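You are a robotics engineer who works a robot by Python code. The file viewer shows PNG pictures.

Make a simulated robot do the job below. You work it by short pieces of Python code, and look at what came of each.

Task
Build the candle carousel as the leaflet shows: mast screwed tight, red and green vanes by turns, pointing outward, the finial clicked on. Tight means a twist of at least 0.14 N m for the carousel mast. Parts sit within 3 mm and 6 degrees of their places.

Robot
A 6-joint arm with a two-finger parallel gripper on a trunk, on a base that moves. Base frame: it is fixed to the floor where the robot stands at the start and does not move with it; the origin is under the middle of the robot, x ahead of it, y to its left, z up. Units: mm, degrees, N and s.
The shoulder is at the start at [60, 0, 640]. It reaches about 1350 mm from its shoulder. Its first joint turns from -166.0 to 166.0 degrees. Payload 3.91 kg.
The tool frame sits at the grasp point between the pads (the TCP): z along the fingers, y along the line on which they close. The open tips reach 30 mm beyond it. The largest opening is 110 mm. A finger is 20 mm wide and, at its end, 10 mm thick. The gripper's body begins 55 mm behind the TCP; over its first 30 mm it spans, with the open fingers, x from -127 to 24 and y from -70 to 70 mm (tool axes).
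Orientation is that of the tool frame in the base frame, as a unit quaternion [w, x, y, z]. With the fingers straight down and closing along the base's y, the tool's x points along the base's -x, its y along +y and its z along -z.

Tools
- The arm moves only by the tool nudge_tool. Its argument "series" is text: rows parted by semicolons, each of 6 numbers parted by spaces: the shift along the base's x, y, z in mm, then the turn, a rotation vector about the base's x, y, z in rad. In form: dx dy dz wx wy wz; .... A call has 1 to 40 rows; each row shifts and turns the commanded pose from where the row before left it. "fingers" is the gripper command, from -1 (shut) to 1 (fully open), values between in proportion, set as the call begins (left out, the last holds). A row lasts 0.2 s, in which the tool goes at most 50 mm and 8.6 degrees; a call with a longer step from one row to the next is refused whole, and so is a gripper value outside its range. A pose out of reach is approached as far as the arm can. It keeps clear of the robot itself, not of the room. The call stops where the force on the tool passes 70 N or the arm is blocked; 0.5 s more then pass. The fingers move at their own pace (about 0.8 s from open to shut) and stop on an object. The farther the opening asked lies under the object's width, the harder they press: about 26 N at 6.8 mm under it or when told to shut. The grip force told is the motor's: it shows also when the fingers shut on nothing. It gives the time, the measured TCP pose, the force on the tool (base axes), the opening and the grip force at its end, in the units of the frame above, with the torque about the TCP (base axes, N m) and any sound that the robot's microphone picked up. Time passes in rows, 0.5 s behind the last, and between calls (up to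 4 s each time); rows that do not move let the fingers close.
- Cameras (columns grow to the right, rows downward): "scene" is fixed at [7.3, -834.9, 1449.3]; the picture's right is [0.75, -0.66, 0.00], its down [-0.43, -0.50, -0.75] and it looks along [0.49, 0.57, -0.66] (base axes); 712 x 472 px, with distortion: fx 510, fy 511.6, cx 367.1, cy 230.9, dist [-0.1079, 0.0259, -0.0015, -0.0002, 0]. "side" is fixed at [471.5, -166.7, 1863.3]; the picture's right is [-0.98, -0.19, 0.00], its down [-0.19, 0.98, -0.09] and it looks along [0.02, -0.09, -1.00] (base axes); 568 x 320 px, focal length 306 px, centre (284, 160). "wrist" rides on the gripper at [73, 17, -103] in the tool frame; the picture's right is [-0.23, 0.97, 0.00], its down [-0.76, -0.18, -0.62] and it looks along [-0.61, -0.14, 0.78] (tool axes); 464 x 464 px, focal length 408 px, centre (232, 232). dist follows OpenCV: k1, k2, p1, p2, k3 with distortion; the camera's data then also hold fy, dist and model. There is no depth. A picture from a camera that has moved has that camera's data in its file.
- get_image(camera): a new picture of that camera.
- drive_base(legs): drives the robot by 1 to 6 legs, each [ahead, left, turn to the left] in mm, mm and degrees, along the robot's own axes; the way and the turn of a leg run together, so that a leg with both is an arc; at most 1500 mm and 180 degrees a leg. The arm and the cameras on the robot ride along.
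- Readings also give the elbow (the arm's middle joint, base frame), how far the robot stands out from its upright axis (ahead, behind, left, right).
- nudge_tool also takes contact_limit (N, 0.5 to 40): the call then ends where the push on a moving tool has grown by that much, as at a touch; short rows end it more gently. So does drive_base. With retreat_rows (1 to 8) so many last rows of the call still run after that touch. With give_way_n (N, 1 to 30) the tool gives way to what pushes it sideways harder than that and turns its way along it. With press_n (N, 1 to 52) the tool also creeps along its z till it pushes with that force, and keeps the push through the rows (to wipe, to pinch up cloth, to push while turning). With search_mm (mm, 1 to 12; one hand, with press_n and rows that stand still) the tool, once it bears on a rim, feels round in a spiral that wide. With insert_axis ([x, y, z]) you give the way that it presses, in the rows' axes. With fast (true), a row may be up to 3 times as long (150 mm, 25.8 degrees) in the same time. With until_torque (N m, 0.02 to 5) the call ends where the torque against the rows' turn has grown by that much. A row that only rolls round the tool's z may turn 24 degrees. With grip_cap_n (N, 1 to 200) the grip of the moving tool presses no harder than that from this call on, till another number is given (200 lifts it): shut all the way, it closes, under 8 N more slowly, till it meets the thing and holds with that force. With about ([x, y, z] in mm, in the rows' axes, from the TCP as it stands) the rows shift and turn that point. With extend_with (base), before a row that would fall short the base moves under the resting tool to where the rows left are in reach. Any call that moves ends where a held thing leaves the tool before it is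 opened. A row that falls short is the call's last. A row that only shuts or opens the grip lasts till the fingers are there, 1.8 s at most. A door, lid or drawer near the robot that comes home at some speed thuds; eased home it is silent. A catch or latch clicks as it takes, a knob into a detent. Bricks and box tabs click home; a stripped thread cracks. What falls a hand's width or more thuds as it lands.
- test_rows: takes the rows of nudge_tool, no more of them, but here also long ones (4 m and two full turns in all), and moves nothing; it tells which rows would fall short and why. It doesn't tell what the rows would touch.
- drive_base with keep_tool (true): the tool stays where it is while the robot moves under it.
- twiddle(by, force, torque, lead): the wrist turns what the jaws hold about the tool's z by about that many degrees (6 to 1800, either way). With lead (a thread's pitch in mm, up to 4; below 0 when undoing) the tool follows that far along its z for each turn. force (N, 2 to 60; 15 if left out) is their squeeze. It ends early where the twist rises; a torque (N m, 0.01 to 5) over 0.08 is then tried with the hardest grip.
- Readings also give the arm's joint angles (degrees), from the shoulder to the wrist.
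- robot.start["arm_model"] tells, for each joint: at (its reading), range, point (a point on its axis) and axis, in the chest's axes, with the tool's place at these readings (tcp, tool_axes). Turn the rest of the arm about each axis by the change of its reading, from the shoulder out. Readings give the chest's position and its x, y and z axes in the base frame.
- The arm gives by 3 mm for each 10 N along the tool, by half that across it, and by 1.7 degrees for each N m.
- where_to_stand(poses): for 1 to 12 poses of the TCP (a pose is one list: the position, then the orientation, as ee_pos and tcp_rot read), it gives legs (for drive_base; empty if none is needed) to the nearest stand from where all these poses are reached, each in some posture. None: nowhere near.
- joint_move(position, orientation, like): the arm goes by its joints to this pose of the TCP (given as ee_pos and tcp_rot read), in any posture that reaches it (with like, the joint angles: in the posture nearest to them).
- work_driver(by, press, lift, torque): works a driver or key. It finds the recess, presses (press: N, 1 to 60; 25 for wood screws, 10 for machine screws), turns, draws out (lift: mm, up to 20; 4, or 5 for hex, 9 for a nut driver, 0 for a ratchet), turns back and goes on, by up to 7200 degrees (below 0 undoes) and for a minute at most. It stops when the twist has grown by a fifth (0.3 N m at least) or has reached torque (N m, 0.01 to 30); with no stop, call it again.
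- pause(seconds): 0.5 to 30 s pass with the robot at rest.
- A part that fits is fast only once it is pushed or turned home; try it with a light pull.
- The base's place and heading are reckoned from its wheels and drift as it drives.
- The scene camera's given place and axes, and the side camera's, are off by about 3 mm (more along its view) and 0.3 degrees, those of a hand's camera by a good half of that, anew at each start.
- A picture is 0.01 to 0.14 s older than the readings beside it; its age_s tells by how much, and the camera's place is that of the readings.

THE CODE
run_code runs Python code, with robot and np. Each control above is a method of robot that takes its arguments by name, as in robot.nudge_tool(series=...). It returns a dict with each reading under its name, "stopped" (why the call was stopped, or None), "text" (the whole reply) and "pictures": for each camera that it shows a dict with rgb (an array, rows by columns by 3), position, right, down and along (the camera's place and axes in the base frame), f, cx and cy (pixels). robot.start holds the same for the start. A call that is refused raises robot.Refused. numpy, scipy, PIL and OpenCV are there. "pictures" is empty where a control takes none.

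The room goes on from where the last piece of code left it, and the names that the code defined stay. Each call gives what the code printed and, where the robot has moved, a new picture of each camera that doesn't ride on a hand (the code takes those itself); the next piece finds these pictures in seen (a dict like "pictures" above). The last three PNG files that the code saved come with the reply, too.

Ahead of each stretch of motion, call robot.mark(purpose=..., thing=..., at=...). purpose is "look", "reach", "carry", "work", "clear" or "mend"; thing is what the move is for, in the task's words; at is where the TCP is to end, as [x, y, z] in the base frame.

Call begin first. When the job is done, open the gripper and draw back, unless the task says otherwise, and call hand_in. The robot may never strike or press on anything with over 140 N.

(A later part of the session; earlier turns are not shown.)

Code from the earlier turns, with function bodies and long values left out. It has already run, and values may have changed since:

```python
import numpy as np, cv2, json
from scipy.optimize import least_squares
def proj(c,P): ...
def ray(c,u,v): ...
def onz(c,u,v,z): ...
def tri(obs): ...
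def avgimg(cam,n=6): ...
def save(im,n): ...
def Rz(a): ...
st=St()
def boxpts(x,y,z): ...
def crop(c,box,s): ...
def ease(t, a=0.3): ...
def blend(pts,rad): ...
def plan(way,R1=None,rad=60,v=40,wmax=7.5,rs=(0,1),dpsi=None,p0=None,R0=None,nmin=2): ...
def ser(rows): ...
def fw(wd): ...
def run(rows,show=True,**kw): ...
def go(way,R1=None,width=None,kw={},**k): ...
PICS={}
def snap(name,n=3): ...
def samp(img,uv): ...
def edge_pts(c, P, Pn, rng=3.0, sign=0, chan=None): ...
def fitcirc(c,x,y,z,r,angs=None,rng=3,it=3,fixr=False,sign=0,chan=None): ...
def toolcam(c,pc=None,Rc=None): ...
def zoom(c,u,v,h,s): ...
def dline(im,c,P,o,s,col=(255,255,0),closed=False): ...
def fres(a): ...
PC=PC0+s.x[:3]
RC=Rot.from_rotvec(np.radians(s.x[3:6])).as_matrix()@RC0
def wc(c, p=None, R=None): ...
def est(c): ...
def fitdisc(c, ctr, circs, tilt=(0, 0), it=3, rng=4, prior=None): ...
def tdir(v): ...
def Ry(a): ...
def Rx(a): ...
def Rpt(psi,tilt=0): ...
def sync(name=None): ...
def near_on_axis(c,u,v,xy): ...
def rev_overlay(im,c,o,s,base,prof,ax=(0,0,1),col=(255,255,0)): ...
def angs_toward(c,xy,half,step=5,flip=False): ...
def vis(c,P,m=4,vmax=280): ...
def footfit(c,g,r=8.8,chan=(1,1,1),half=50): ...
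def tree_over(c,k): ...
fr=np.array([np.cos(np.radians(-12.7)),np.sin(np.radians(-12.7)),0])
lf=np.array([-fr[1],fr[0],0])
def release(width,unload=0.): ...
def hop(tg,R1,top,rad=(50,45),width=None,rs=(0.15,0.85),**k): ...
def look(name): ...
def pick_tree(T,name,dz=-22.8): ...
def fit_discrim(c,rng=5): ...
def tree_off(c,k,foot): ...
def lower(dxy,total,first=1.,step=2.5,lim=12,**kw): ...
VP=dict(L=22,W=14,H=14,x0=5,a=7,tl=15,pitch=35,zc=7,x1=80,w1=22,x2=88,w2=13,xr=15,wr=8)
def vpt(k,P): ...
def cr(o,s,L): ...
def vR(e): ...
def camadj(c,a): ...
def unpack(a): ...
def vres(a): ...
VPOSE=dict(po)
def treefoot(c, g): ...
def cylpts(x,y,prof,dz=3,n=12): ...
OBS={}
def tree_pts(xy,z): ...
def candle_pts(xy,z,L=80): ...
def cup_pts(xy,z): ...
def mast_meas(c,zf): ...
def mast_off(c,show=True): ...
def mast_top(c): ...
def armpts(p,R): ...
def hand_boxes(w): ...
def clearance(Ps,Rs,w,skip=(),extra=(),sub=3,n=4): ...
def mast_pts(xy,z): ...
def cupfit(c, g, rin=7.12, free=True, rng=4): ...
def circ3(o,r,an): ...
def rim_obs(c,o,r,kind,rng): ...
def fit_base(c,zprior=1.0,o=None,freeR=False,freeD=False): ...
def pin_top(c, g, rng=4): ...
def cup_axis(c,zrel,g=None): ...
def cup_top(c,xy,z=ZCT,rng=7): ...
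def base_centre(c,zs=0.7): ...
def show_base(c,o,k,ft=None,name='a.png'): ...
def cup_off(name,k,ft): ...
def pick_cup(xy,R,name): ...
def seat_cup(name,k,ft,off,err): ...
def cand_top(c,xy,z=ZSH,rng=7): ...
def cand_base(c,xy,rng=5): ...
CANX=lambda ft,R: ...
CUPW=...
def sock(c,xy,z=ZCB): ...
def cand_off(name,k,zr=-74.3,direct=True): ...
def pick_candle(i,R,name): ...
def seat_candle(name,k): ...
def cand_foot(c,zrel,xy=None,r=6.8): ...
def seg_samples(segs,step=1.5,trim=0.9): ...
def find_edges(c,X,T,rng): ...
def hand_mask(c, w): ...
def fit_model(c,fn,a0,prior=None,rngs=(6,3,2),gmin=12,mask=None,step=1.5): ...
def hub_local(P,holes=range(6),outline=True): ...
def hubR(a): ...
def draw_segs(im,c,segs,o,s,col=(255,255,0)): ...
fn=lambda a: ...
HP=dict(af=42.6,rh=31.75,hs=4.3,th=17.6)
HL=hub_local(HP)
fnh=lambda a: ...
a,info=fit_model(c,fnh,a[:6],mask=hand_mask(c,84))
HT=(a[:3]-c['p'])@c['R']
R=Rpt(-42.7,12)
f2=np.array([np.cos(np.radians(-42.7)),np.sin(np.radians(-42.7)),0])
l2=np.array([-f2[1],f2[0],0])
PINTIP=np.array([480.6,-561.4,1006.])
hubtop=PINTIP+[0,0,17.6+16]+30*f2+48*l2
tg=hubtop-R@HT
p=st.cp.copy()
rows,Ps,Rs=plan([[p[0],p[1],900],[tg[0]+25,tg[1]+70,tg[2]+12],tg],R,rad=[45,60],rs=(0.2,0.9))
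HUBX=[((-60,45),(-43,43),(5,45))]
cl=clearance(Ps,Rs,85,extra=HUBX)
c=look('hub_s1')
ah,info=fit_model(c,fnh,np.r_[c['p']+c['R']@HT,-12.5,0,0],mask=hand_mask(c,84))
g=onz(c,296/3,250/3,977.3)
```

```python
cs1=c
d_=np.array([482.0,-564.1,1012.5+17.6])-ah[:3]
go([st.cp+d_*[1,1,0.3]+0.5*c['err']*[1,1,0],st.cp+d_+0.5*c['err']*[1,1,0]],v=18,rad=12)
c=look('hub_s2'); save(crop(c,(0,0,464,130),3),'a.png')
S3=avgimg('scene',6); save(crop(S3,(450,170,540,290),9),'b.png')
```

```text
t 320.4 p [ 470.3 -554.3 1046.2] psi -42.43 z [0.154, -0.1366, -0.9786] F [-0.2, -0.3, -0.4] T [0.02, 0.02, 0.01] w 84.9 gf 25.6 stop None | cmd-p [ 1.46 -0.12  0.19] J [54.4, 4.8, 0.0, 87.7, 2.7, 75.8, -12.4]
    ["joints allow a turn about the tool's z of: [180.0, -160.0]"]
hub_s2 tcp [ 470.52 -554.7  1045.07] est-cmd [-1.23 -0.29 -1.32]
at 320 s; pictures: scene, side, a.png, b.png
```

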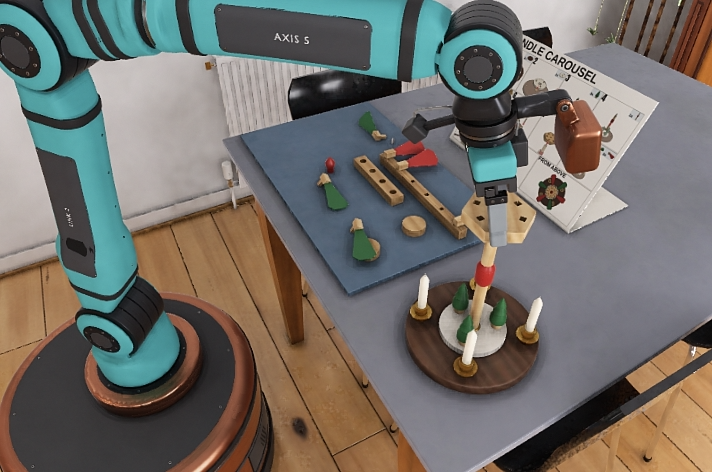

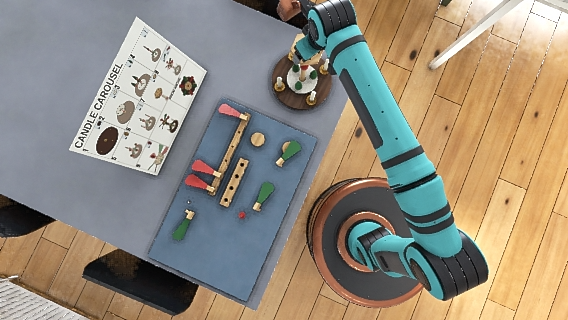

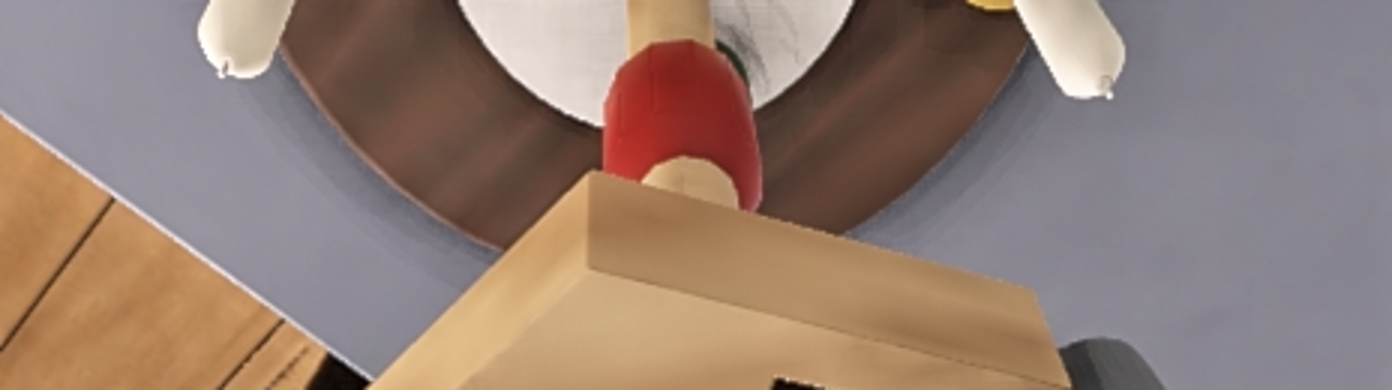

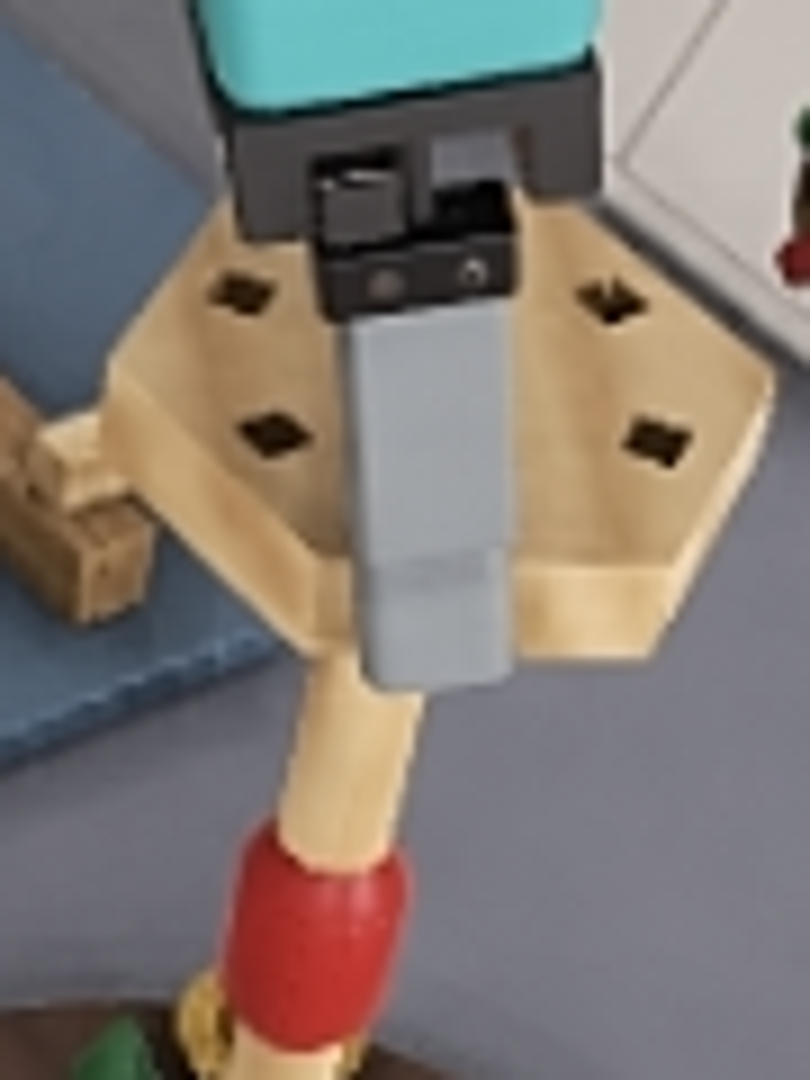

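```python
ah2,info=fit_model(c,fnh,np.r_[c['p']+c['R']@HT,-12.5,0,0],mask=hand_mask(c,84)); print('hub',ah2,info)
for z in (931.3,933.3):
    j1=fitcirc(cs1,482,-564.5,z,9,angs=angs_toward(cs1,[482,-564.5],70),rng=5,chan=(0,1,0),sign=-1,fixr=True)[0]
    j2=fitcirc(c,481.5,-564,z,9,angs=angs_toward(c,[482,-564.5],60),rng=5,chan=(0,1,0),sign=-1,fixr=True)[0]
    print(j1,j2,'off',j2[:2]-ah2[:2], (j2[:3]-ah2[:3])@f2,(j2[:3]-ah2[:3])@l2)
print('base',base_centre(c))
# scene camera: plane through the camera containing the mast axis
def sil_centre(cam,v,u0,u1):
    us=np.arange(u0,u1,0.1); x=samp(cam['rgb'],np.stack([us,0*us+v],1)); m=x[:,0]-x[:,2]+0.5*x[:,1]; g=m[8:]-m[:-8]; uu=us[4:-4]
    def pk(g): k=g.argmax(); w_=np.clip(g-0.4*g[k],0,None)*(abs(uu-uu[k])<1.5); return w_@uu/w_.sum()
    return pk(g),pk(-g)
ang=[]
for v in np.arange(249,261,1.5):
    a_,b_=sil_centre(S3,v,477,502); d1=ray(S3,a_,v); d2=ray(S3,b_,v); ang.append((np.arctan2(d1[1],d1[0])+np.arctan2(d2[1],d2[0]))/2)
print(np.degrees(ang))
# hub holes in the scene picture
def dark_centre(cam,u,v,R_=4):
    x0,y0=int(u)-R_,int(v)-R_; p=cam['rgb'][y0:y0+2*R_+1,x0:x0+2*R_+1].astype(float).sum(2); w_=np.clip(np.percentile(p,60)*0.9-p,0,None); yy,xx=np.mgrid[:2*R_+1,:2*R_+1]
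    return x0+.5+(w_*xx).sum()/w_.sum(),y0+.5+(w_*yy).sum()/w_.sum()
Hs=np.array([onz(S3,*dark_centre(S3,450+X/9,170+Y/9,5),1030) for X,Y in ((242,293),(612,302),(275,434),(657,443))]); hc=Hs.mean(0); print(hc,np.linalg.norm(Hs-hc,axis=1))
d1=hc-S3['position']; da=np.mean(ang)-np.arctan2(d1[1],d1[0]); nrm=np.array([-d1[1],d1[0]])/np.hypot(*d1[:2])
print('mast minus hub along',nrm,'=',da*np.hypot(*d1[:2]))
```

```text
hub [ 480.75 -564.28 1029.49  -12.4     0.26   -0.18] {'res': 0.16, 'n': 251, 'sd': array([0.07, 0.09, 0.11, 0.07, 0.08, 0.09])}
[ 481.99 -564.74  931.3     9.  ] [ 482.04 -562.81  931.3     9.  ] off [1.29 1.47] -0.04701458613621636 1.9526167574301714
[ 481.88 -563.87  933.3     9.  ] [ 481.43 -562.06  933.3     9.  ] off [0.68 2.22] -1.0073034743315252 2.088415816070174
base (array([ 481.72, -563.59,  778.5 ]), (55, np.float64(0.12)))
[30.34 30.38 30.36 30.34 30.38 30.37 30.37 30.38]
[ 479.3  -560.25 1030.  ] [32.26 33.01 32.43 32.1 ]
mast minus hub along [-0.5   0.86] = 1.6428272248382452
at 320 s; pictures: none, as the robot has not moved
```

```python
def hub_off(name):
    c=look(name); ah2,info=fit_model(c,fnh,np.r_[c['p']+c['R']@HT,-12.5,0,0],mask=hand_mask(c,84))
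    j2=fitcirc(c,481.8,-562.8,932.3,9,angs=angs_toward(c,[482,-563],55),rng=5,chan=(0,1,0),sign=-1,fixr=True)[0]
    off=j2[:2]-ah2[:2]; print('hub',ah2[:4],'off',off); return c,off,ah2
run([[0.35,1.9,-1.5,0,0,0],[0]*6],show=False)
c,off,ah2=hub_off('hub_s3')
if np.hypot(*off)<1.3:
    z0=c['p'][2]
    r=lower(off*0.8,ah2[2]-17.6-977.3+2,first=0.3,step=2.0,lim=7)
    c=look('hub_d'); print('hub bottom z',ah2[2]-17.6-(z0-c['p'][2])); save(crop(c,(0,0,464,330),2),'a.png')
```

```text
hub_s3 tcp [ 469.78 -554.3  1043.98] est-cmd [-2.32 -1.79 -0.9 ]
hub [ 480.02 -563.87 1028.39  -12.4 ] off [0.98 0.99]
at 321 s; pictures: scene, side
```

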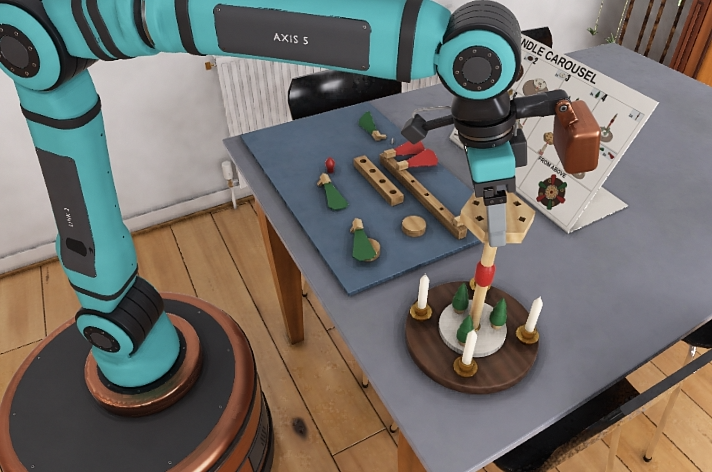

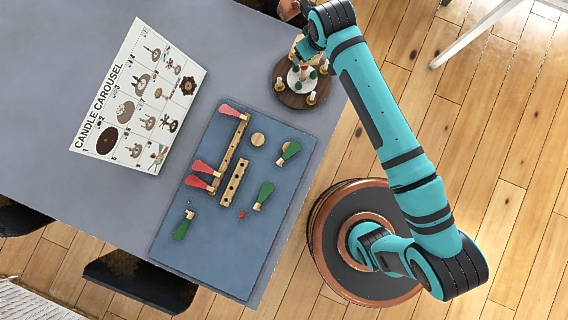

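```python
z0=c['p'][2]
r=lower([0.5,0.5],ah2[2]-17.6-977.3+2,first=0.3,step=2.0,lim=7)
c=look('hub_d'); print('hub bottom z',ah2[2]-17.6-(z0-c['p'][2])); save(crop(c,(0,0,464,330),2),'a.png')
```

```text
t 325.5 p [ 472.8 -552.4 1012.3] psi -42.57 z [0.1498, -0.1416, -0.9785] F [-1.6, -0.3, -0.5] T [0.0, 0.06, -0.01] w 84.9 gf 26.0 stop stopped in row 19: the force on the tool changed by as much as was asked; the commanded pose now lies on the row's line, as far along as the tool got | cmd-p [-0.19  0.38 -2.9 ] J [54.0, 4.7, 0.0, 91.3, 2.3, 72.1, -12.0]
    ["joints allow a turn about the tool's z of: [180.0, -160.0]", "stopped in row 19: the force on the tool changed by as much as was asked; the commanded pose now lies on the row's line, as far along as the tool got"]
hub_d tcp [ 472.04 -552.54 1012.55] est-cmd [-0.56 -0.52  0.25]
hub bottom z 979.3536234612378
at 326 s; pictures: scene, side, a.png
```

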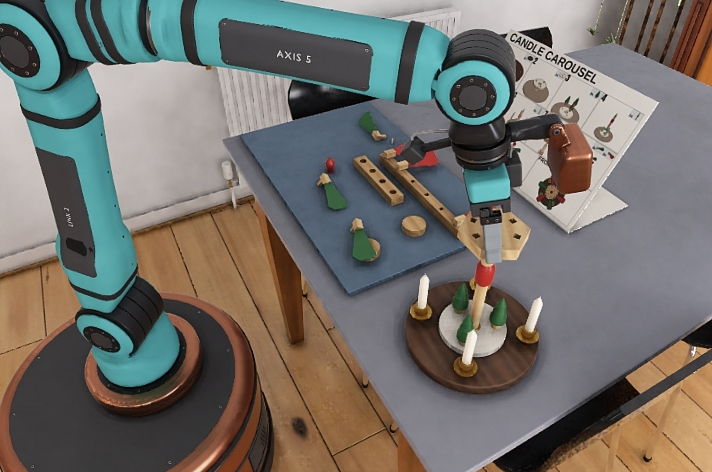

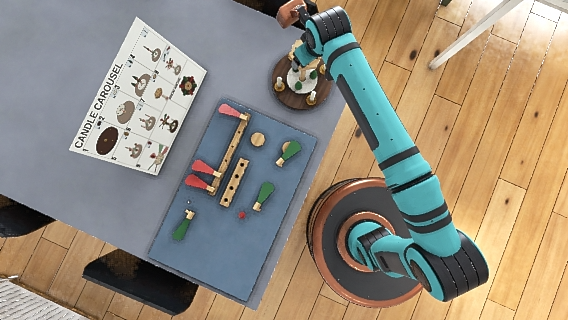

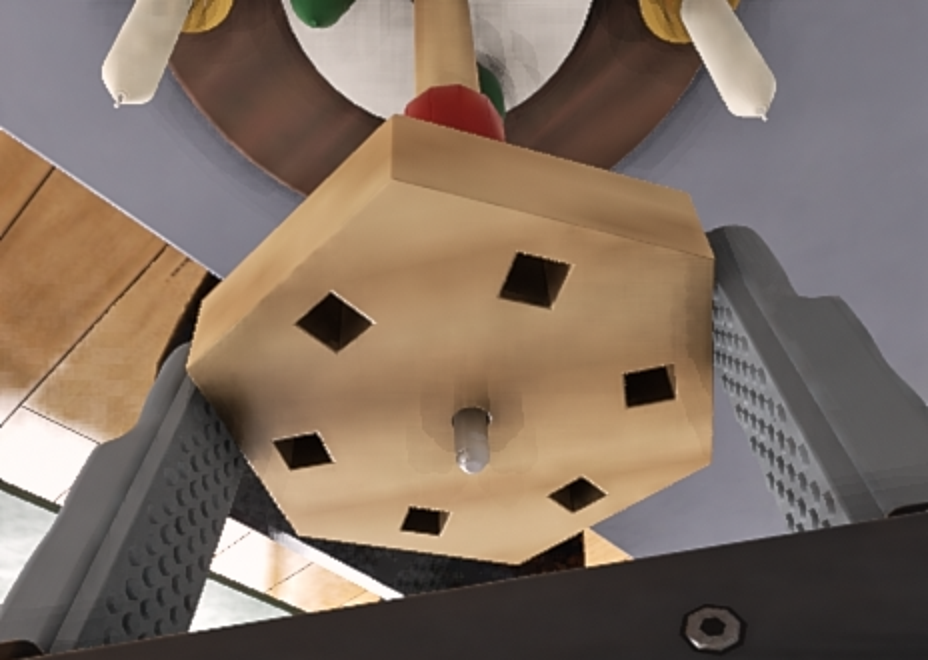

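```python
ah,info=fit_model(c,fnh,np.r_[c['p']+c['R']@HT,-12.5,0,0],mask=hand_mask(c,84)); print(ah,info)
HUBP=ah.copy()
def hub_pts(a):
    q=np.array([Rz(60*k)@[42.6*s_,y_*s_,z_] for k in range(6) for y_ in np.linspace(-24.6,24.6,9) for z_ in (0,-9,-17.6) for s_ in (1,.75,.5,.25)])
    return q@Rz(a[3]).T+a[:3]
OBS['hub']=hub_pts(HUBP)
robot.mark(purpose='clear',thing='hub',at=[480,-545,1060])
run([[0,0,0,0,0,0]],fingers=fw(100),show=False)
RED=[np.array([651.0,-378.0,790.5])+55.1*k*lf for k in (0,4,5)]
R=Rpt(-12.7,0); p=st.cp.copy(); tg=RED[0]+3*fr+[0,0,32]
rows,Ps,Rs=plan([[p[0],p[1],1075],[600,-430,1010],[tg[0],tg[1],920],tg+[0,0,28]],R,rad=[35,70,40],rs=(0.12,0.8))
print(len(rows),clearance(Ps[:3],Rs[:3],100),clearance(Ps[2:],Rs[2:],100),clearance(Ps[2:],Rs[2:],28),Ps[:4])
```

```text
[ 482.17 -562.18  997.09  -12.6    -0.1     0.02] {'res': 0.14, 'n': 252, 'sd': array([0.07, 0.08, 0.1 , 0.06, 0.08, 0.08])}
13 [('hub', (6.4, 5, 1)), ('mast', (40.3, 5, 0)), ('candleft', (97.1, 5, 0)), ('candright', (102.1, 4, 0))] [('hub', (10.7, 5, 4)), ('mast', (15.5, 5, 2)), ('candright', (84.7, 5, 7)), ('cupright', (96.8, 5, 11))] [('mast', (16.4, 5, 0)), ('hub', (20.3, 5, 0)), ('candright', (100.1, 0, 11)), ('cupright', (128.0, 5, 11))] [[ 472.61 -552.02 1012.3 ]
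 [ 472.61 -552.02 1022.17]
 [ 473.08 -551.56 1048.85]
 [ 492.3  -533.16 1064.67]]
at 326 s; pictures: scene, side
```

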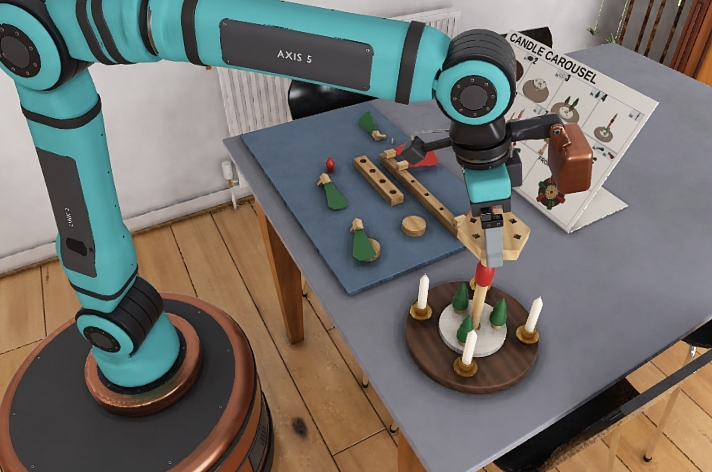

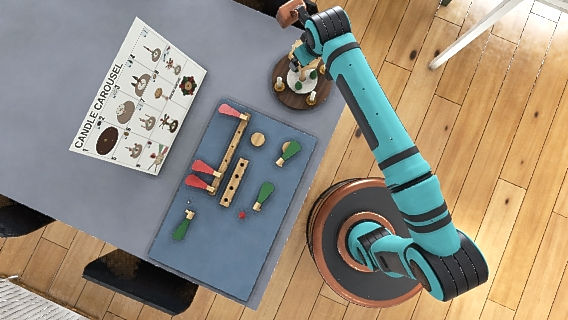

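```python
run([[0,0,z,0,0,0] for z in (10,22,20)],show=False)
c=look('hub_left'); ah,info=fit_model(c,fnh,HUBP,mask=hand_mask(c,100)); print(ah,info)
robot.mark(purpose='reach',thing='red vane',at=tg.round().tolist())
p=st.cp.copy()
rows,Ps,Rs=plan([[590,-440,1050],[tg[0],tg[1],930],tg+[0,0,28]],R,rad=[80,45],rs=(0.0,0.8))
cl=clearance(Ps,Rs,80); print(len(rows),cl)
if cl[0][1][0]>12:
    run(rows,fingers=fw(28))
    c=look('r1_pre'); save(crop(c,(82,40,382,300),4),'a.png')
```

```text
hub_left tcp [ 474.58 -551.74 1064.68] est-cmd [1.97 0.27 0.38]
[ 481.63 -562.27  998.03  -12.61   -0.3     0.04] {'res': 0.13, 'n': 297, 'sd': array([0.05, 0.06, 0.12, 0.07, 0.11, 0.1 ])}
12 [('mast', (23.6, 5, 3)), ('hub', (27.4, 5, 4)), ('candright', (100.1, 0, 12)), ('cupright', (105.2, 5, 12))]
t 330.2 p [ 653.2 -378.5  849.8] psi -12.86 z [-0.0018, 0.0022, -1.0] F [0.6, -0.5, -0.4] T [-0.02, 0.02, -0.01] w 28.1 gf 0.0 stop None | cmd-p [ 0.73 -0.16  0.7 ] J [32.7, 12.2, 0.0, 98.7, 0.2, 69.0, -19.8]
    ["joints allow a turn about the tool's z of: [190.0, -150.0]"]
r1_pre tcp [ 652.13 -378.27  849.24] est-cmd [-1.8   0.39 -1.26]
at 330 s; pictures: scene, side, a.png
```

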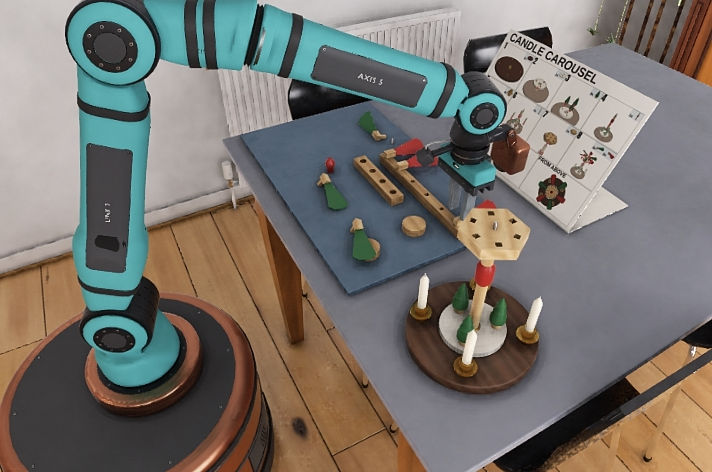

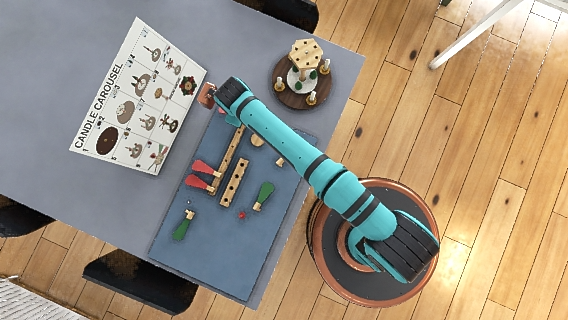

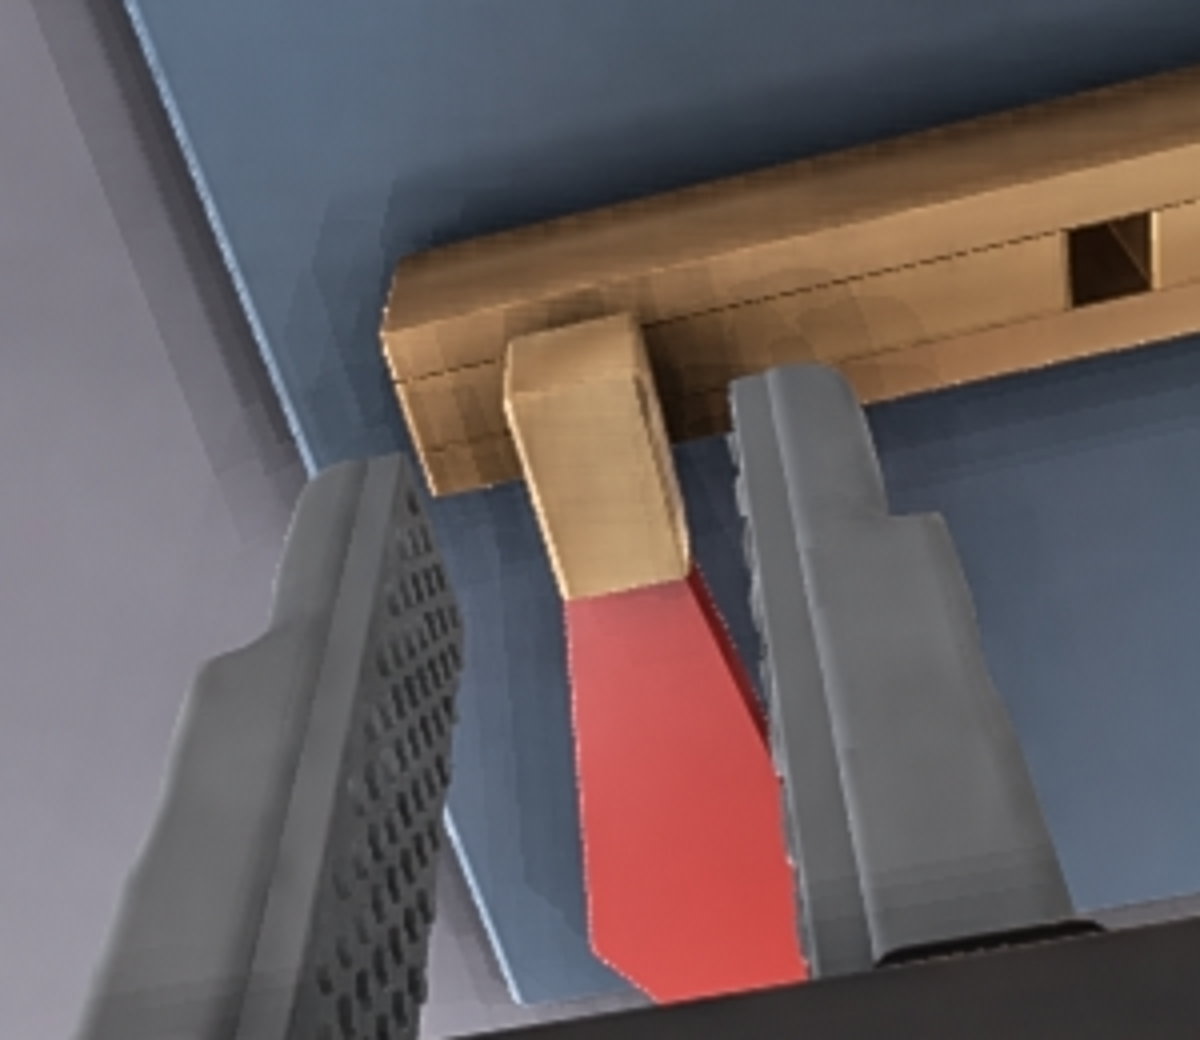

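```python
def box_edges(lo,hi):
    E=[]
    for ax in range(3):
        o1,o2=[k for k in range(3) if k!=ax]
        for s1 in (0,1):
            for s2 in (0,1):
                a=np.zeros(3);b_=np.zeros(3); a[ax]=lo[ax];b_[ax]=hi[ax]
                a[o1]=b_[o1]=(lo,hi)[s1][o1]; a[o2]=b_[o2]=(lo,hi)[s2][o2]
                n1=np.zeros(3);n2=np.zeros(3);n1[o1]=2*s1-1;n2[o2]=2*s2-1; E.append((a,b_,n1,n2))
    return E
def ray_box(o,X,lo,hi):
    d_=X-o; 
    with np.errstate(divide='ignore',invalid='ignore'):
        t1=(lo-o)/d_;t2=(hi-o)/d_
    tn=np.nanmax(np.minimum(t1,t2),1); tf=np.nanmin(np.maximum(t1,t2),1); return (tn<tf)&(tn<0.995)&(tf>0)
def vane_samples(P,cam_local,tenon=True,blade=True,step=1.0,bev=0.25):
    # returns list of (edge id, fraction); geometry from vane_edges
    out=[]; lo=np.array([-P['x0'],-P['W']/2,0]);hi=np.array([P['L']-P['x0'],P['W']/2,P['H']])
    for i,(a,b_,n1,n2,kind) in enumerate(vane_edges(P)):
        if (kind=='T' and not tenon) or (kind=='L' and not blade): continue
        L=np.linalg.norm(b_-a); f_=np.linspace(1.0/L,1-1.0/L,max(2,int(L/(step*(2.5 if kind=='L' else 1))))); X=a+(b_-a)*f_[:,None]
        v=cam_local-(a+b_)/2; v/=np.linalg.norm(v); v1,v2=v@n1,v@n2
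        if kind=='L':
            # silhouette only
            if not (v1>0)^(v2>0): continue
        elif max(v1,v2)<0.05 or (0<min(v1,v2)<0.22): continue
        if kind!='B': f_=f_[~ray_box(cam_local,X,lo-0.4,hi+0.4)]
        out+=[(i,x) for x in f_]
    return out
def vane_edges(P):
    E=[e+('B',) for e in box_edges([-P['x0'],-P['W']/2,0],[P['L']-P['x0'],P['W']/2,P['H']])]
    E+=[e+('T',) for e in box_edges([-P['a']/2,-P['a']/2,-P['tl']],[P['a']/2,P['a']/2,0]) if not(e[0][2]==0 and e[1][2]==0)]
    pa=np.radians(P['pitch']); nb=np.array([0,-np.sin(pa),np.cos(pa)]); ch=[('R',1),('M',1),('E',1),('E',-1),('M',-1),('R',-1)]
    for k in range(5):
        for s_ in (1,-1):
            a=vpt(ch[k]+(s_,),P); b_=vpt(ch[k+1]+(s_,),P); n=np.cross(nb,b_-a); n/=np.linalg.norm(n); E.append((a,b_,s_*nb,n,'L'))
    return E
def vane_obs(c,pose,P,rng,mask,gmin=10,**kw):
    Rv=vR(pose[3:6]); sm=vane_samples(P,(c['position']-pose[:3])@Rv,**kw); idx=np.array([s_[0] for s_ in sm]); f_=np.array([s_[1] for s_ in sm])
    X,T=vane_pts(pose,P,idx,f_); uv=proj(c,X); ok=(uv>3).all(1)&(uv<460).all(1)
    if mask is not None: ok&=mask[np.clip(uv[:,1].astype(int),0,463),np.clip(uv[:,0].astype(int),0,463)]==0
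    e,n,g=find_edges(c,X,T,rng); ok&=g>gmin
    return idx[ok],f_[ok],e[ok],n[ok]
def vane_pts(pose,P,idx,f_):
    E=np.array([e[:2] for e in vane_edges(P)]); Rv=vR(pose[3:6]); D_=E[idx,1]-E[idx,0]
    return (E[idx,0]+D_*f_[:,None])@Rv.T+pose[:3],(D_/np.linalg.norm(D_,axis=1,keepdims=True))@Rv.T
def fit_vane(c,pose,prior=None,mask=None,rngs=(7,4,2,1.5),P=None,**kw):
    P=P or VP; a=np.array(pose,float)
    for rng in rngs:
        idx,f_,e,n=vane_obs(c,a,P,rng,mask,**kw)
        def f(a):
            r_=((proj(c,vane_pts(a,P,idx,f_)[0])-e)*n).sum(1)*0.5
            return r_ if prior is None else np.r_[r_,prior(a)]
        s=least_squares(f,a,loss='soft_l1' if rng>2 else 'cauchy',f_scale=0.3); a=s.x
    st.fitpts=e
    return a,dict(res=round(float(np.median(abs(s.fun[:len(idx)]))*2),2),n=len(idx),sd=(np.sqrt(np.diag(np.linalg.pinv(s.jac.T@s.jac)))*0.3).round(2))
def draw_vane(im,c,pose,o,s,P=None,col=(255,255,0),allE=False):
    P=P or VP; Rv=vR(pose[3:6]); vi={x[0] for x in vane_samples(P,(c['position']-pose[:3])@Rv)}
    for i,e in enumerate(vane_edges(P)):
        if i in vi or allE: dline(im,c,np.array(e[:2])@Rv.T+pose[:3],np.array(o),s,col)
VP.update(xr=17.5,wr=7.8)
p0=np.r_[onz(c,82+570/4,40+330/4,789.5)+6.7*fr,-12.7,0,0]
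pr1,info=fit_vane(c,p0,prior=lambda a:[(a[2]-789.5)*0.5,a[5]*0.5],mask=hand_mask(c,28),tenon=False); print(pr1,info)
im=crop(c,(152,80,312,300),5); draw_vane(im,c,pr1,(152,80),5); save(im,'a.png')
print([tri([(c,82+X/4,40+Y/4),(wc(PICS['hub_pre']),U/3,V/3)]) for (X,Y),(U,V) in (((383,335),(401,735)),((433,496),(436,789)),((568,601),(514,859)))])
```

```text
[ 651.6  -378.26  792.35  -12.96    1.62    1.05] {'res': 0.21, 'n': 144, 'sd': array([0.26, 0.13, 0.53, 0.09, 0.33, 0.36])}
[(array([ 639.06, -395.25,  789.4 ]), [[1.4, 0.3], [-1.1, -0.1]]), (array([ 658.27, -400.55,  788.11]), [[0.9, 0.2], [-0.7, -0.1]]), (array([ 669.72, -388.87,  801.98]), [[1.5, 0.3], [-1.1, -0.2]])]
at 330 s; pictures: a.png
```

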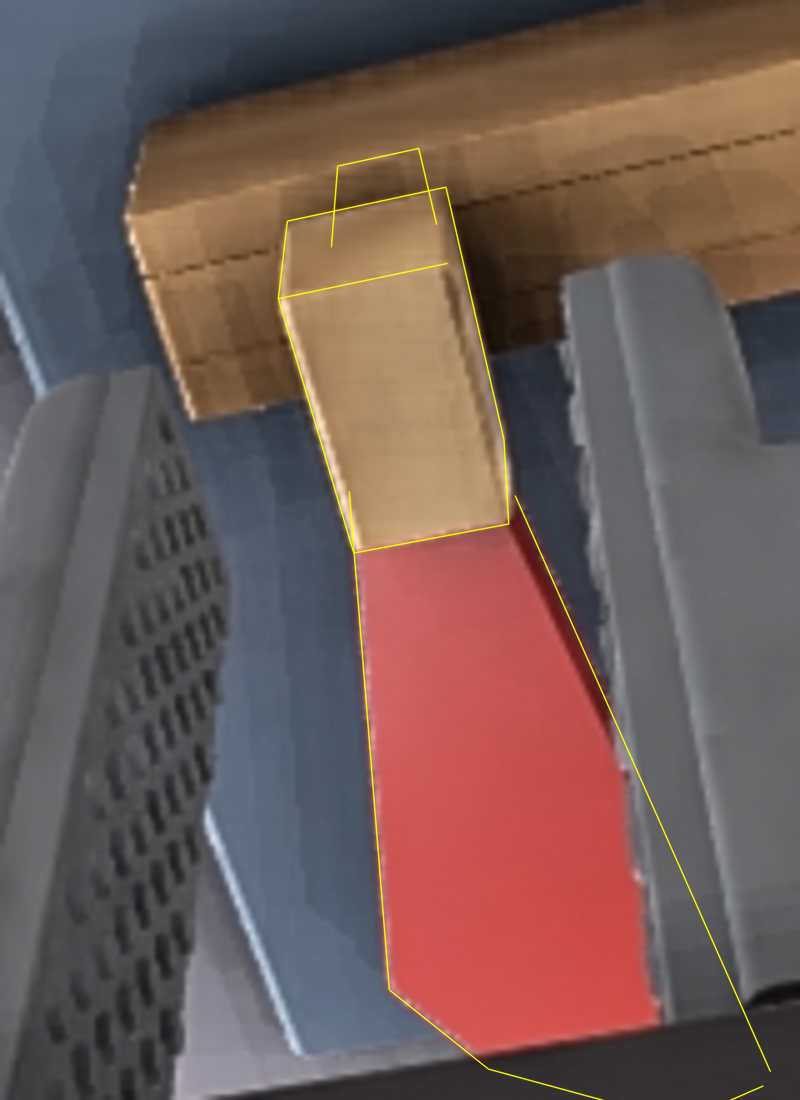

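```python
ZR=789.5
pr1,info=fit_vane(c,pr1,prior=lambda a:[(a[2]-ZR)*5,a[5]*1.],mask=hand_mask(c,28),tenon=False); print(pr1,info)
GT=np.array([3.,0,32.5])   # TCP in the vane's frame
des=pr1[:3]+Rz(pr1[3])@GT
go([des-0.4*c['err']],Rpt(-12.8,0),v=15)
c=look('r1_at')
pr1,info=fit_vane(c,pr1,prior=lambda a:[(a[2]-ZR)*5,a[5]*1.],mask=hand_mask(c,28),tenon=False); print(pr1,info)
rel=(c['p']-pr1[:3])@Rz(pr1[3]); print('tcp in vane frame',rel)
im=crop(c,(152,100,312,300),4); draw_vane(im,c,pr1,(152,100),4); save(im,'a.png')
if abs(rel[1])<2.5 and rel[2]>30.8:
    if abs(rel[1])>0.8: run([np.r_[-0.9*rel[1]*c['R'][:,1],0,0,0]],show=False)
    run([[0]*6],fingers=-1); c=look('r1_g'); save(crop(c,(152,100,312,300),4),'b.png')
```

```text
[ 652.93 -378.79  789.54  -13.09    0.56    2.13] {'res': 0.32, 'n': 144, 'sd': array([0.09, 0.08, 0.11, 0.11, 0.29, 0.42])}
t 331.4 p [ 655.8 -379.9  822.2] psi -12.86 z [-0.0018, 0.0022, -1.0] F [1.8, -1.1, 2.0] T [-0.07, 0.02, 0.06] w 28.7 gf 0.2 stop None | cmd-p [0.77 0.27 0.34] J [32.5, 13.3, 0.0, 100.2, 0.2, 66.3, -19.7]
    ["joints allow a turn about the tool's z of: [190.0, -150.0]"]
r1_at tcp [ 655.51 -379.4   821.36] est-cmd [-1.05  0.23 -1.18]
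[ 650.7  -378.35  791.47  -12.99    3.82    0.66] {'res': 0.24, 'n': 137, 'sd': array([0.22, 0.11, 0.39, 0.1 , 0.42, 0.35])}
tcp in vane frame [ 4.93  0.06 29.89]
at 331 s; pictures: scene, side, a.png
```

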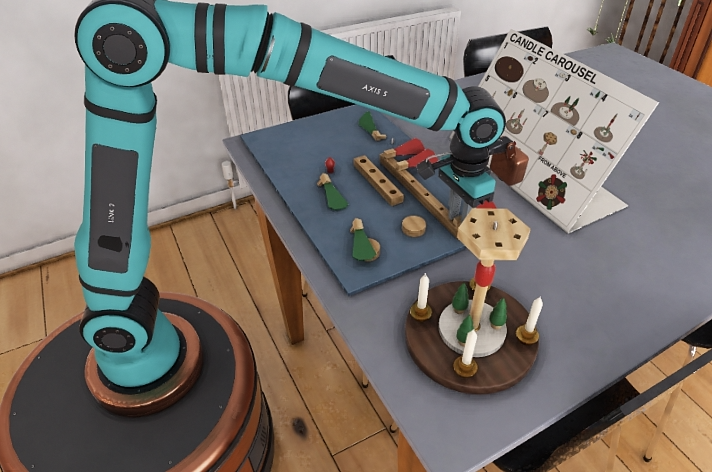

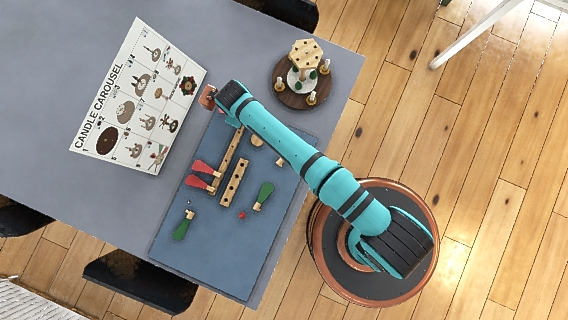

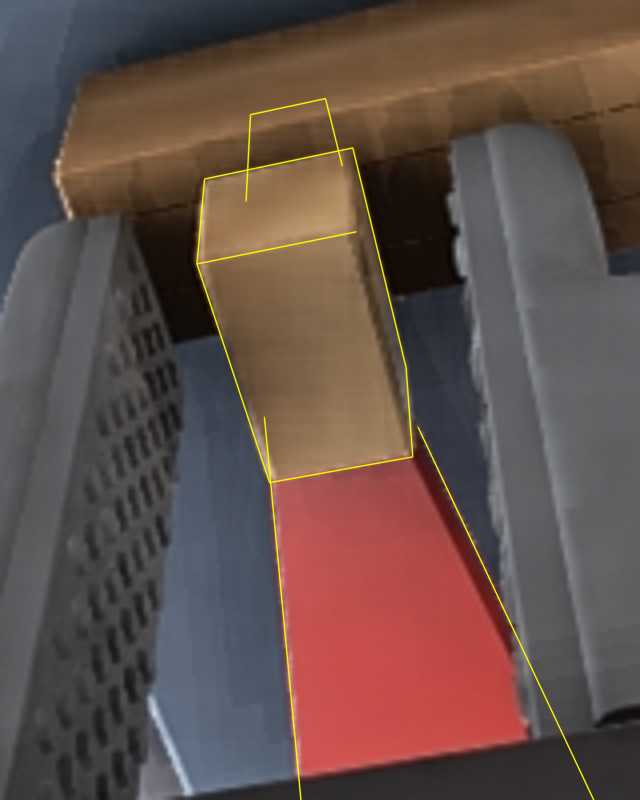

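```python
ZR=791.7
run([np.r_[-1.2*fr+[0,0,2.8],0,0,0]],show=False)
run([[0]*6],fingers=-1); c=look('r1_g')
mk=hand_mask(c,13)
pr1g,info=fit_vane(c,pr1,prior=lambda a:[(a[2]-ZR)*1,a[5]*1.],mask=mk,tenon=False); print(pr1g,info,(c['p']-pr1g[:3])@Rz(pr1g[3]))
robot.mark(purpose='carry',thing='red vane',at=[516,-570,1030])
run([[0,0,z,0,0,0] for z in (3,7,10,12,10)])
c=look('r1_l'); save(np.hstack([crop(PICS['r1_g'],(172,100,292,300),5),crop(c,(172,100,292,300),5)]),'a.png')
```

```text
t 332.7 p [ 654.5 -378.7  825.4] psi -12.86 z [-0.0018, 0.0022, -1.0] F [0.0, -0.9, 0.6] T [-0.05, -0.03, 0.03] w 13.1 gf 25.5 stop None | cmd-p [ 0.9  -0.67 -0.06] J [32.6, 13.2, 0.0, 100.0, 0.1, 66.6, -19.7]
    ['mean force: [0.39, -0.97, 0.03]', "joints allow a turn about the tool's z of: [190.0, -150.0]"]
r1_g tcp [ 654.93 -378.44  824.76] est-cmd [-0.47  0.92 -0.58]
[ 651.73 -378.22  790.41  -12.6     2.05   -0.03] {'res': 0.13, 'n': 39, 'sd': array([0.32, 0.59, 0.63, 0.53, 0.45, 0.3 ])} [ 3.17  0.48 34.35]
t 334.2 p [ 654.8 -378.9  867. ] psi -12.86 z [0.0004, 0.004, -1.0] F [-0.4, -0.9, 0.7] T [0.01, -0.01, -0.02] w 13.0 gf 25.5 stop None | cmd-p [ 0.6  -0.47  0.34] J [32.6, 12.0, 0.0, 97.1, 0.2, 70.8, -19.8]
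    ["joints allow a turn about the tool's z of: [190.0, -150.0]"]
r1_l tcp [ 654.11 -378.51  866.75] est-cmd [-1.28  0.85 -0.59]
at 334 s; pictures: scene, side, a.png
```

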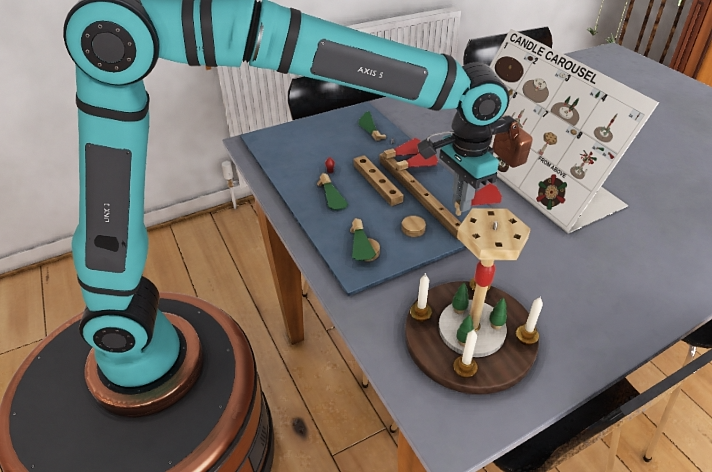

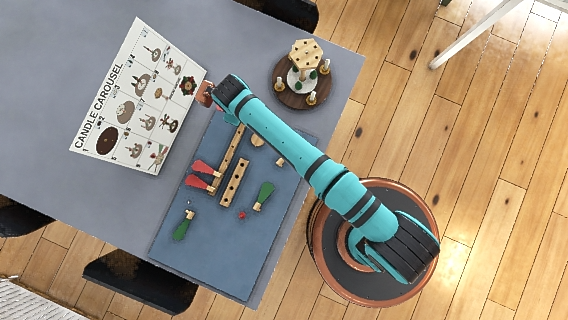

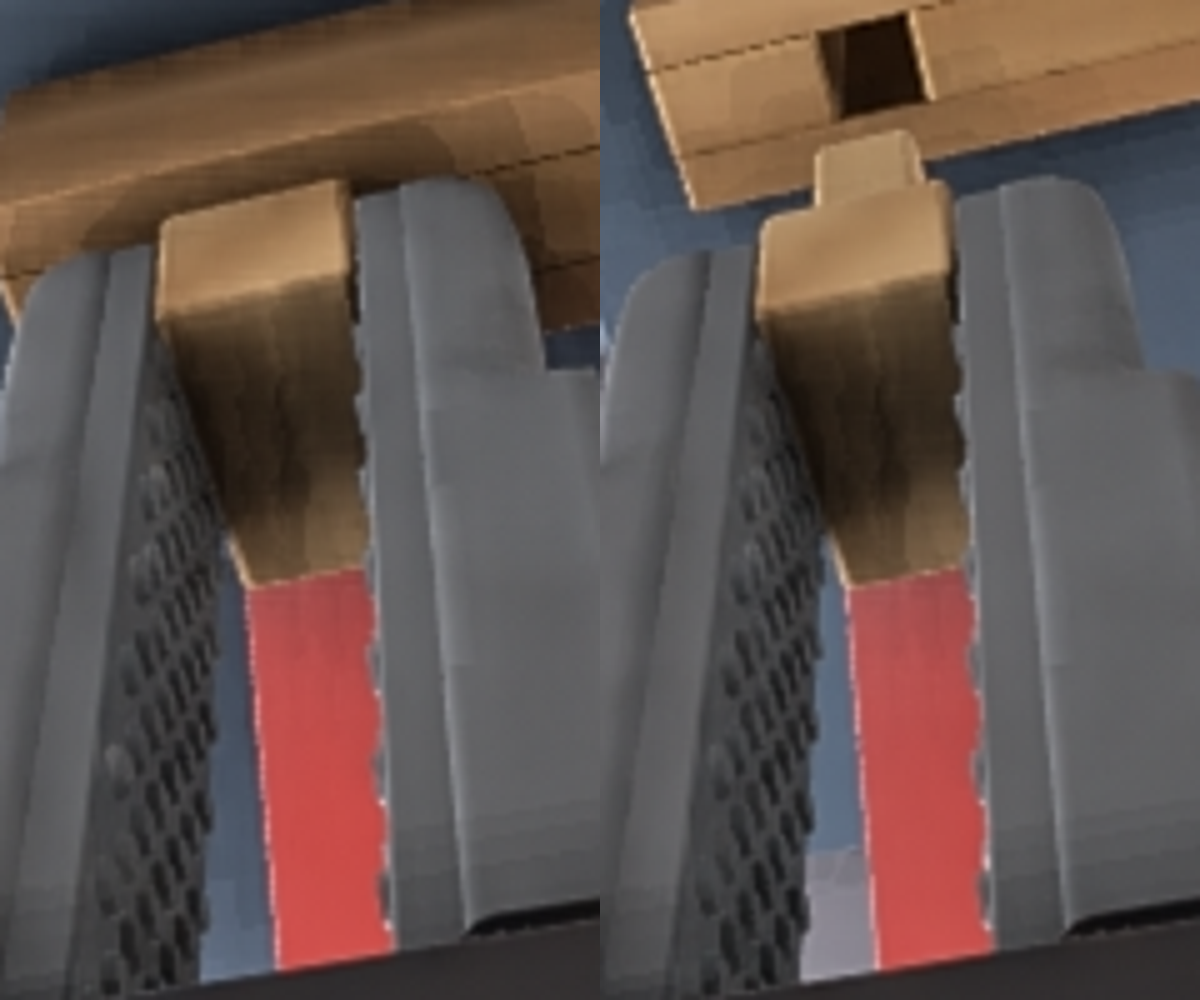

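```python
SETS={'g2':['tree1_pre','tree1_at','tree2_pre','tree2_at','cup3_at','cup3_pre','cup2_pre','cup2_at','cup1_pre'],'g3':['tree3_pre','tree3_at','cup3_at','cup3_pre'],'r1':['r1_pre','hub_pre']}
POSE={'g2':VPOSE['g2'].copy(),'g3':VPOSE['g3'].copy(),'r1':np.array([651.6,-378.26,792.,-12.96,1.6,1.0])}
names=sorted({k for v in SETS.values() for k in v}); CW={k:wc(PICS[k]) for k in names}; MK={k:hand_mask(PICS[k],PICS[k]['w']) for k in names}
dims=['L','W','H','x0','a','tl','pitch','zc','x1','w1','x2','w2','wr']; vn=list(SETS)
def unp(a):
    P=dict(VP); P.update(zip(dims,a[:13])); return P,{v:a[13+6*i:19+6*i] for i,v in enumerate(vn)},{k:a[31+6*i:37+6*i] for i,k in enumerate(names)}
a=np.r_[[VP[k] for k in dims],np.concatenate([POSE[v] for v in vn]),np.zeros(6*len(names))]
for rng in (6,3,2,1.5):
    P,po,ca=unp(a); ob=[]
    for v in vn:
        for k in SETS[v]:
            try: o_=vane_obs(camadj(CW[k],ca[k]),po[v],P,rng,MK[k],gmin=14,tenon=(v!='r1'),step=1.5)
            except Exception as e: continue
            if len(o_[0])>8: ob.append((v,k,o_))
    def f(a):
        P,po,ca=unp(a); r_=[]
        for v,k,(idx,f_,e,n) in ob: r_.append(((proj(camadj(CW[k],ca[k]),vane_pts(po[v],P,idx,f_)[0])-e)*n).sum(1)*0.5)
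        for k in names: r_.append(np.r_[ca[k][:3]/0.8,ca[k][3:]/0.12]*0.3)
        r_.append([(P['W']-13.5)*3]); return np.concatenate(r_)
    s=least_squares(f,a,loss='soft_l1' if rng>2 else 'cauchy',f_scale=0.3,max_nfev=12); a=s.x
P,po,ca=unp(a); sd=np.sqrt(np.diag(np.linalg.pinv(s.jac.T@s.jac)))*0.3
print({k:(round(float(P[k]),2),round(float(sd[i]),2)) for i,k in enumerate(dims)}); print(po); print({k:v.round(1).tolist() for k,v in ca.items()}); print(np.median(abs(s.fun))*2,[(v,k,len(o_[0])) for v,k,o_ in ob])
```

```text
{'L': (24.42, 0.13), 'W': (13.49, 0.07), 'H': (13.59, 0.08), 'x0': (6.8, 0.05), 'a': (7.6, 0.05), 'tl': (15.73, 0.1), 'pitch': (24.47, 0.34), 'zc': (7.69, 0.06), 'x1': (87.54, 0.47), 'w1': (23.16, 0.17), 'x2': (96.91, 0.5), 'w2': (12.92, 0.22), 'wr': (7.21, 0.06)}
{'g2': array([ 547.7 ,  -76.14,  782.48, -108.15,    9.93,  -37.56]), 'g3': array([ 501.36, -243.62,  783.55, -120.27,    4.14,  -28.67]), 'r1': array([ 653.33, -378.71,  789.32,  -12.25,    1.1 ,    1.35])}
{'cup1_pre': [0.2, 0.1, -1.5, 0.0, 0.0, 0.0], 'cup2_at': [-0.5, -0.1, 0.2, -0.1, 0.1, 0.0], 'cup2_pre': [-0.2, 0.4, 0.4, 0.0, 0.5, -0.0], 'cup3_at': [0.7, -0.2, -0.8, 0.0, -0.0, 0.0], 'cup3_pre': [0.0, 0.0, 0.2, 0.0, 0.0, -0.0], 'hub_pre': [-0.4, -0.2, 0.3, -0.0, 0.0, -0.1], 'r1_pre': [0.4, 0.2, -0.3, 0.0, -0.0, 0.0], 'tree1_at': [-0.1, -1.3, 0.2, 0.0, -0.1, -0.1], 'tree1_pre': [-0.0, 0.6, -0.2, -0.0, -0.0, 0.0], 'tree2_at': [-0.2, -0.6, 0.1, 0.0, -0.0, -0.0], 'tree2_pre': [0.0, -0.3, -0.5, 0.0, -0.1, 0.0], 'tree3_at': [0.8, 0.2, -0.0, -0.0, 0.7, 0.0], 'tree3_pre': [-0.1, 0.3, 0.6, 0.0, -0.0, 0.9]}
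0.17816207918022356 [('g2', 'tree1_pre', 136), ('g2', 'tree1_at', 138), ('g2', 'tree2_pre', 125), ('g2', 'tree2_at', 142), ('g2', 'cup3_at', 86), ('g2', 'cup3_pre', 137), ('g2', 'cup2_pre', 68), ('g2', 'cup2_at', 61), ('g2', 'cup1_pre', 28), ('g3', 'tree3_pre', 140), ('g3', 'tree3_at', 90), ('g3', 'cup3_at', 75), ('g3', 'cup3_pre', 106), ('r1', 'r1_pre', 93), ('r1', 'hub_pre', 104)]
at 334 s; pictures: none, as the robot has not moved
```

```python
VP1=dict(P); POSE.update({k:v.copy() for k,v in po.items()})
ims=[]
for v,k,box in (('g2','tree2_pre',(90,0,450,130)),('g2','cup3_pre',(190,120,464,250))):
    cc=camadj(CW[k],ca[k]); im=crop(cc,box,3.5); draw_vane(im,cc,po[v],box[:2],3.5,P=VP1); ims.append(np.pad(im,((0,0),(0,1260-im.shape[1]),(0,0))))
save(np.vstack(ims),'a.png')
def held_mask(c,w):
    m=np.zeros((464,464),np.uint8); tc=toolcam(c); h=w/2
    cv2.fillConvexPoly(m,cv2.convexHull(proj(tc,boxpts((-10,10),(h-.3,h+10.5),(-55,30.))).round().astype(np.int32)),1)
    cv2.fillConvexPoly(m,np.array([[0,326],[464,251],[464,464],[0,464]],np.int32),1)
    return m
RF=np.diag([-1.,1,-1])
def levelcam(c0):
    # frame: origin TCP, x = front (tool -x), y = tool y, z = up (tool -z)
    A=RC@RF; return dict(rgb=c0['rgb'],position=RF@PC,right=A[0],down=A[1],along=A[2],f=408.4,cx=232.,cy=232.)
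def fit_held(c0,g=(-3,0,-33.5,0,1.5,0),zs=0.7,blade=True,rngs=(5,3,2,1.5)):
    lc=levelcam(c0); z0=g[2]
    return fit_vane(lc,g,prior=lambda a:np.array([(a[1])/0.3,(a[2]-z0)/zs,a[3]/0.3,a[5]/0.5])*0.3,mask=held_mask(c0,13.2),P=VP1,blade=blade,rngs=rngs)
for zz,bl in ((-33.5,True),(-33.5,False),(-35,True)):
    hv,info=fit_held(PICS['r1_l'],(-3,0,zz,0,1.5,0),blade=bl); print(hv,info,'tip',vR(hv[3:])@[0,0,-15.73]+hv[:3])
hv,info=fit_held(PICS['r1_l'],(-3,0,-34,0,1.5,0))
lc=levelcam(PICS['r1_l']); im=crop(lc,(182,110,282,300),6); draw_vane(im,lc,hv,(182,110),6,P=VP1); save(im,'b.png')
```

```text
[ -2.35  -0.4  -35.84   0.55   1.74  -0.39] {'res': 0.28, 'n': 107, 'sd': array([0.26, 0.1 , 0.51, 0.13, 0.23, 0.28])} tip [ -2.83  -0.51 -51.56]
[ -2.35  -0.36 -35.84   1.08   1.78  -0.29] {'res': 0.27, 'n': 87, 'sd': array([0.28, 0.11, 0.54, 0.53, 0.24, 0.29])} tip [ -2.84  -0.45 -51.56]
[ -2.45  -0.36 -35.66   0.51   1.74  -0.39] {'res': 0.28, 'n': 105, 'sd': array([0.27, 0.11, 0.53, 0.13, 0.24, 0.28])} tip [ -2.92  -0.47 -51.38]
at 334 s; pictures: a.png, b.png
```

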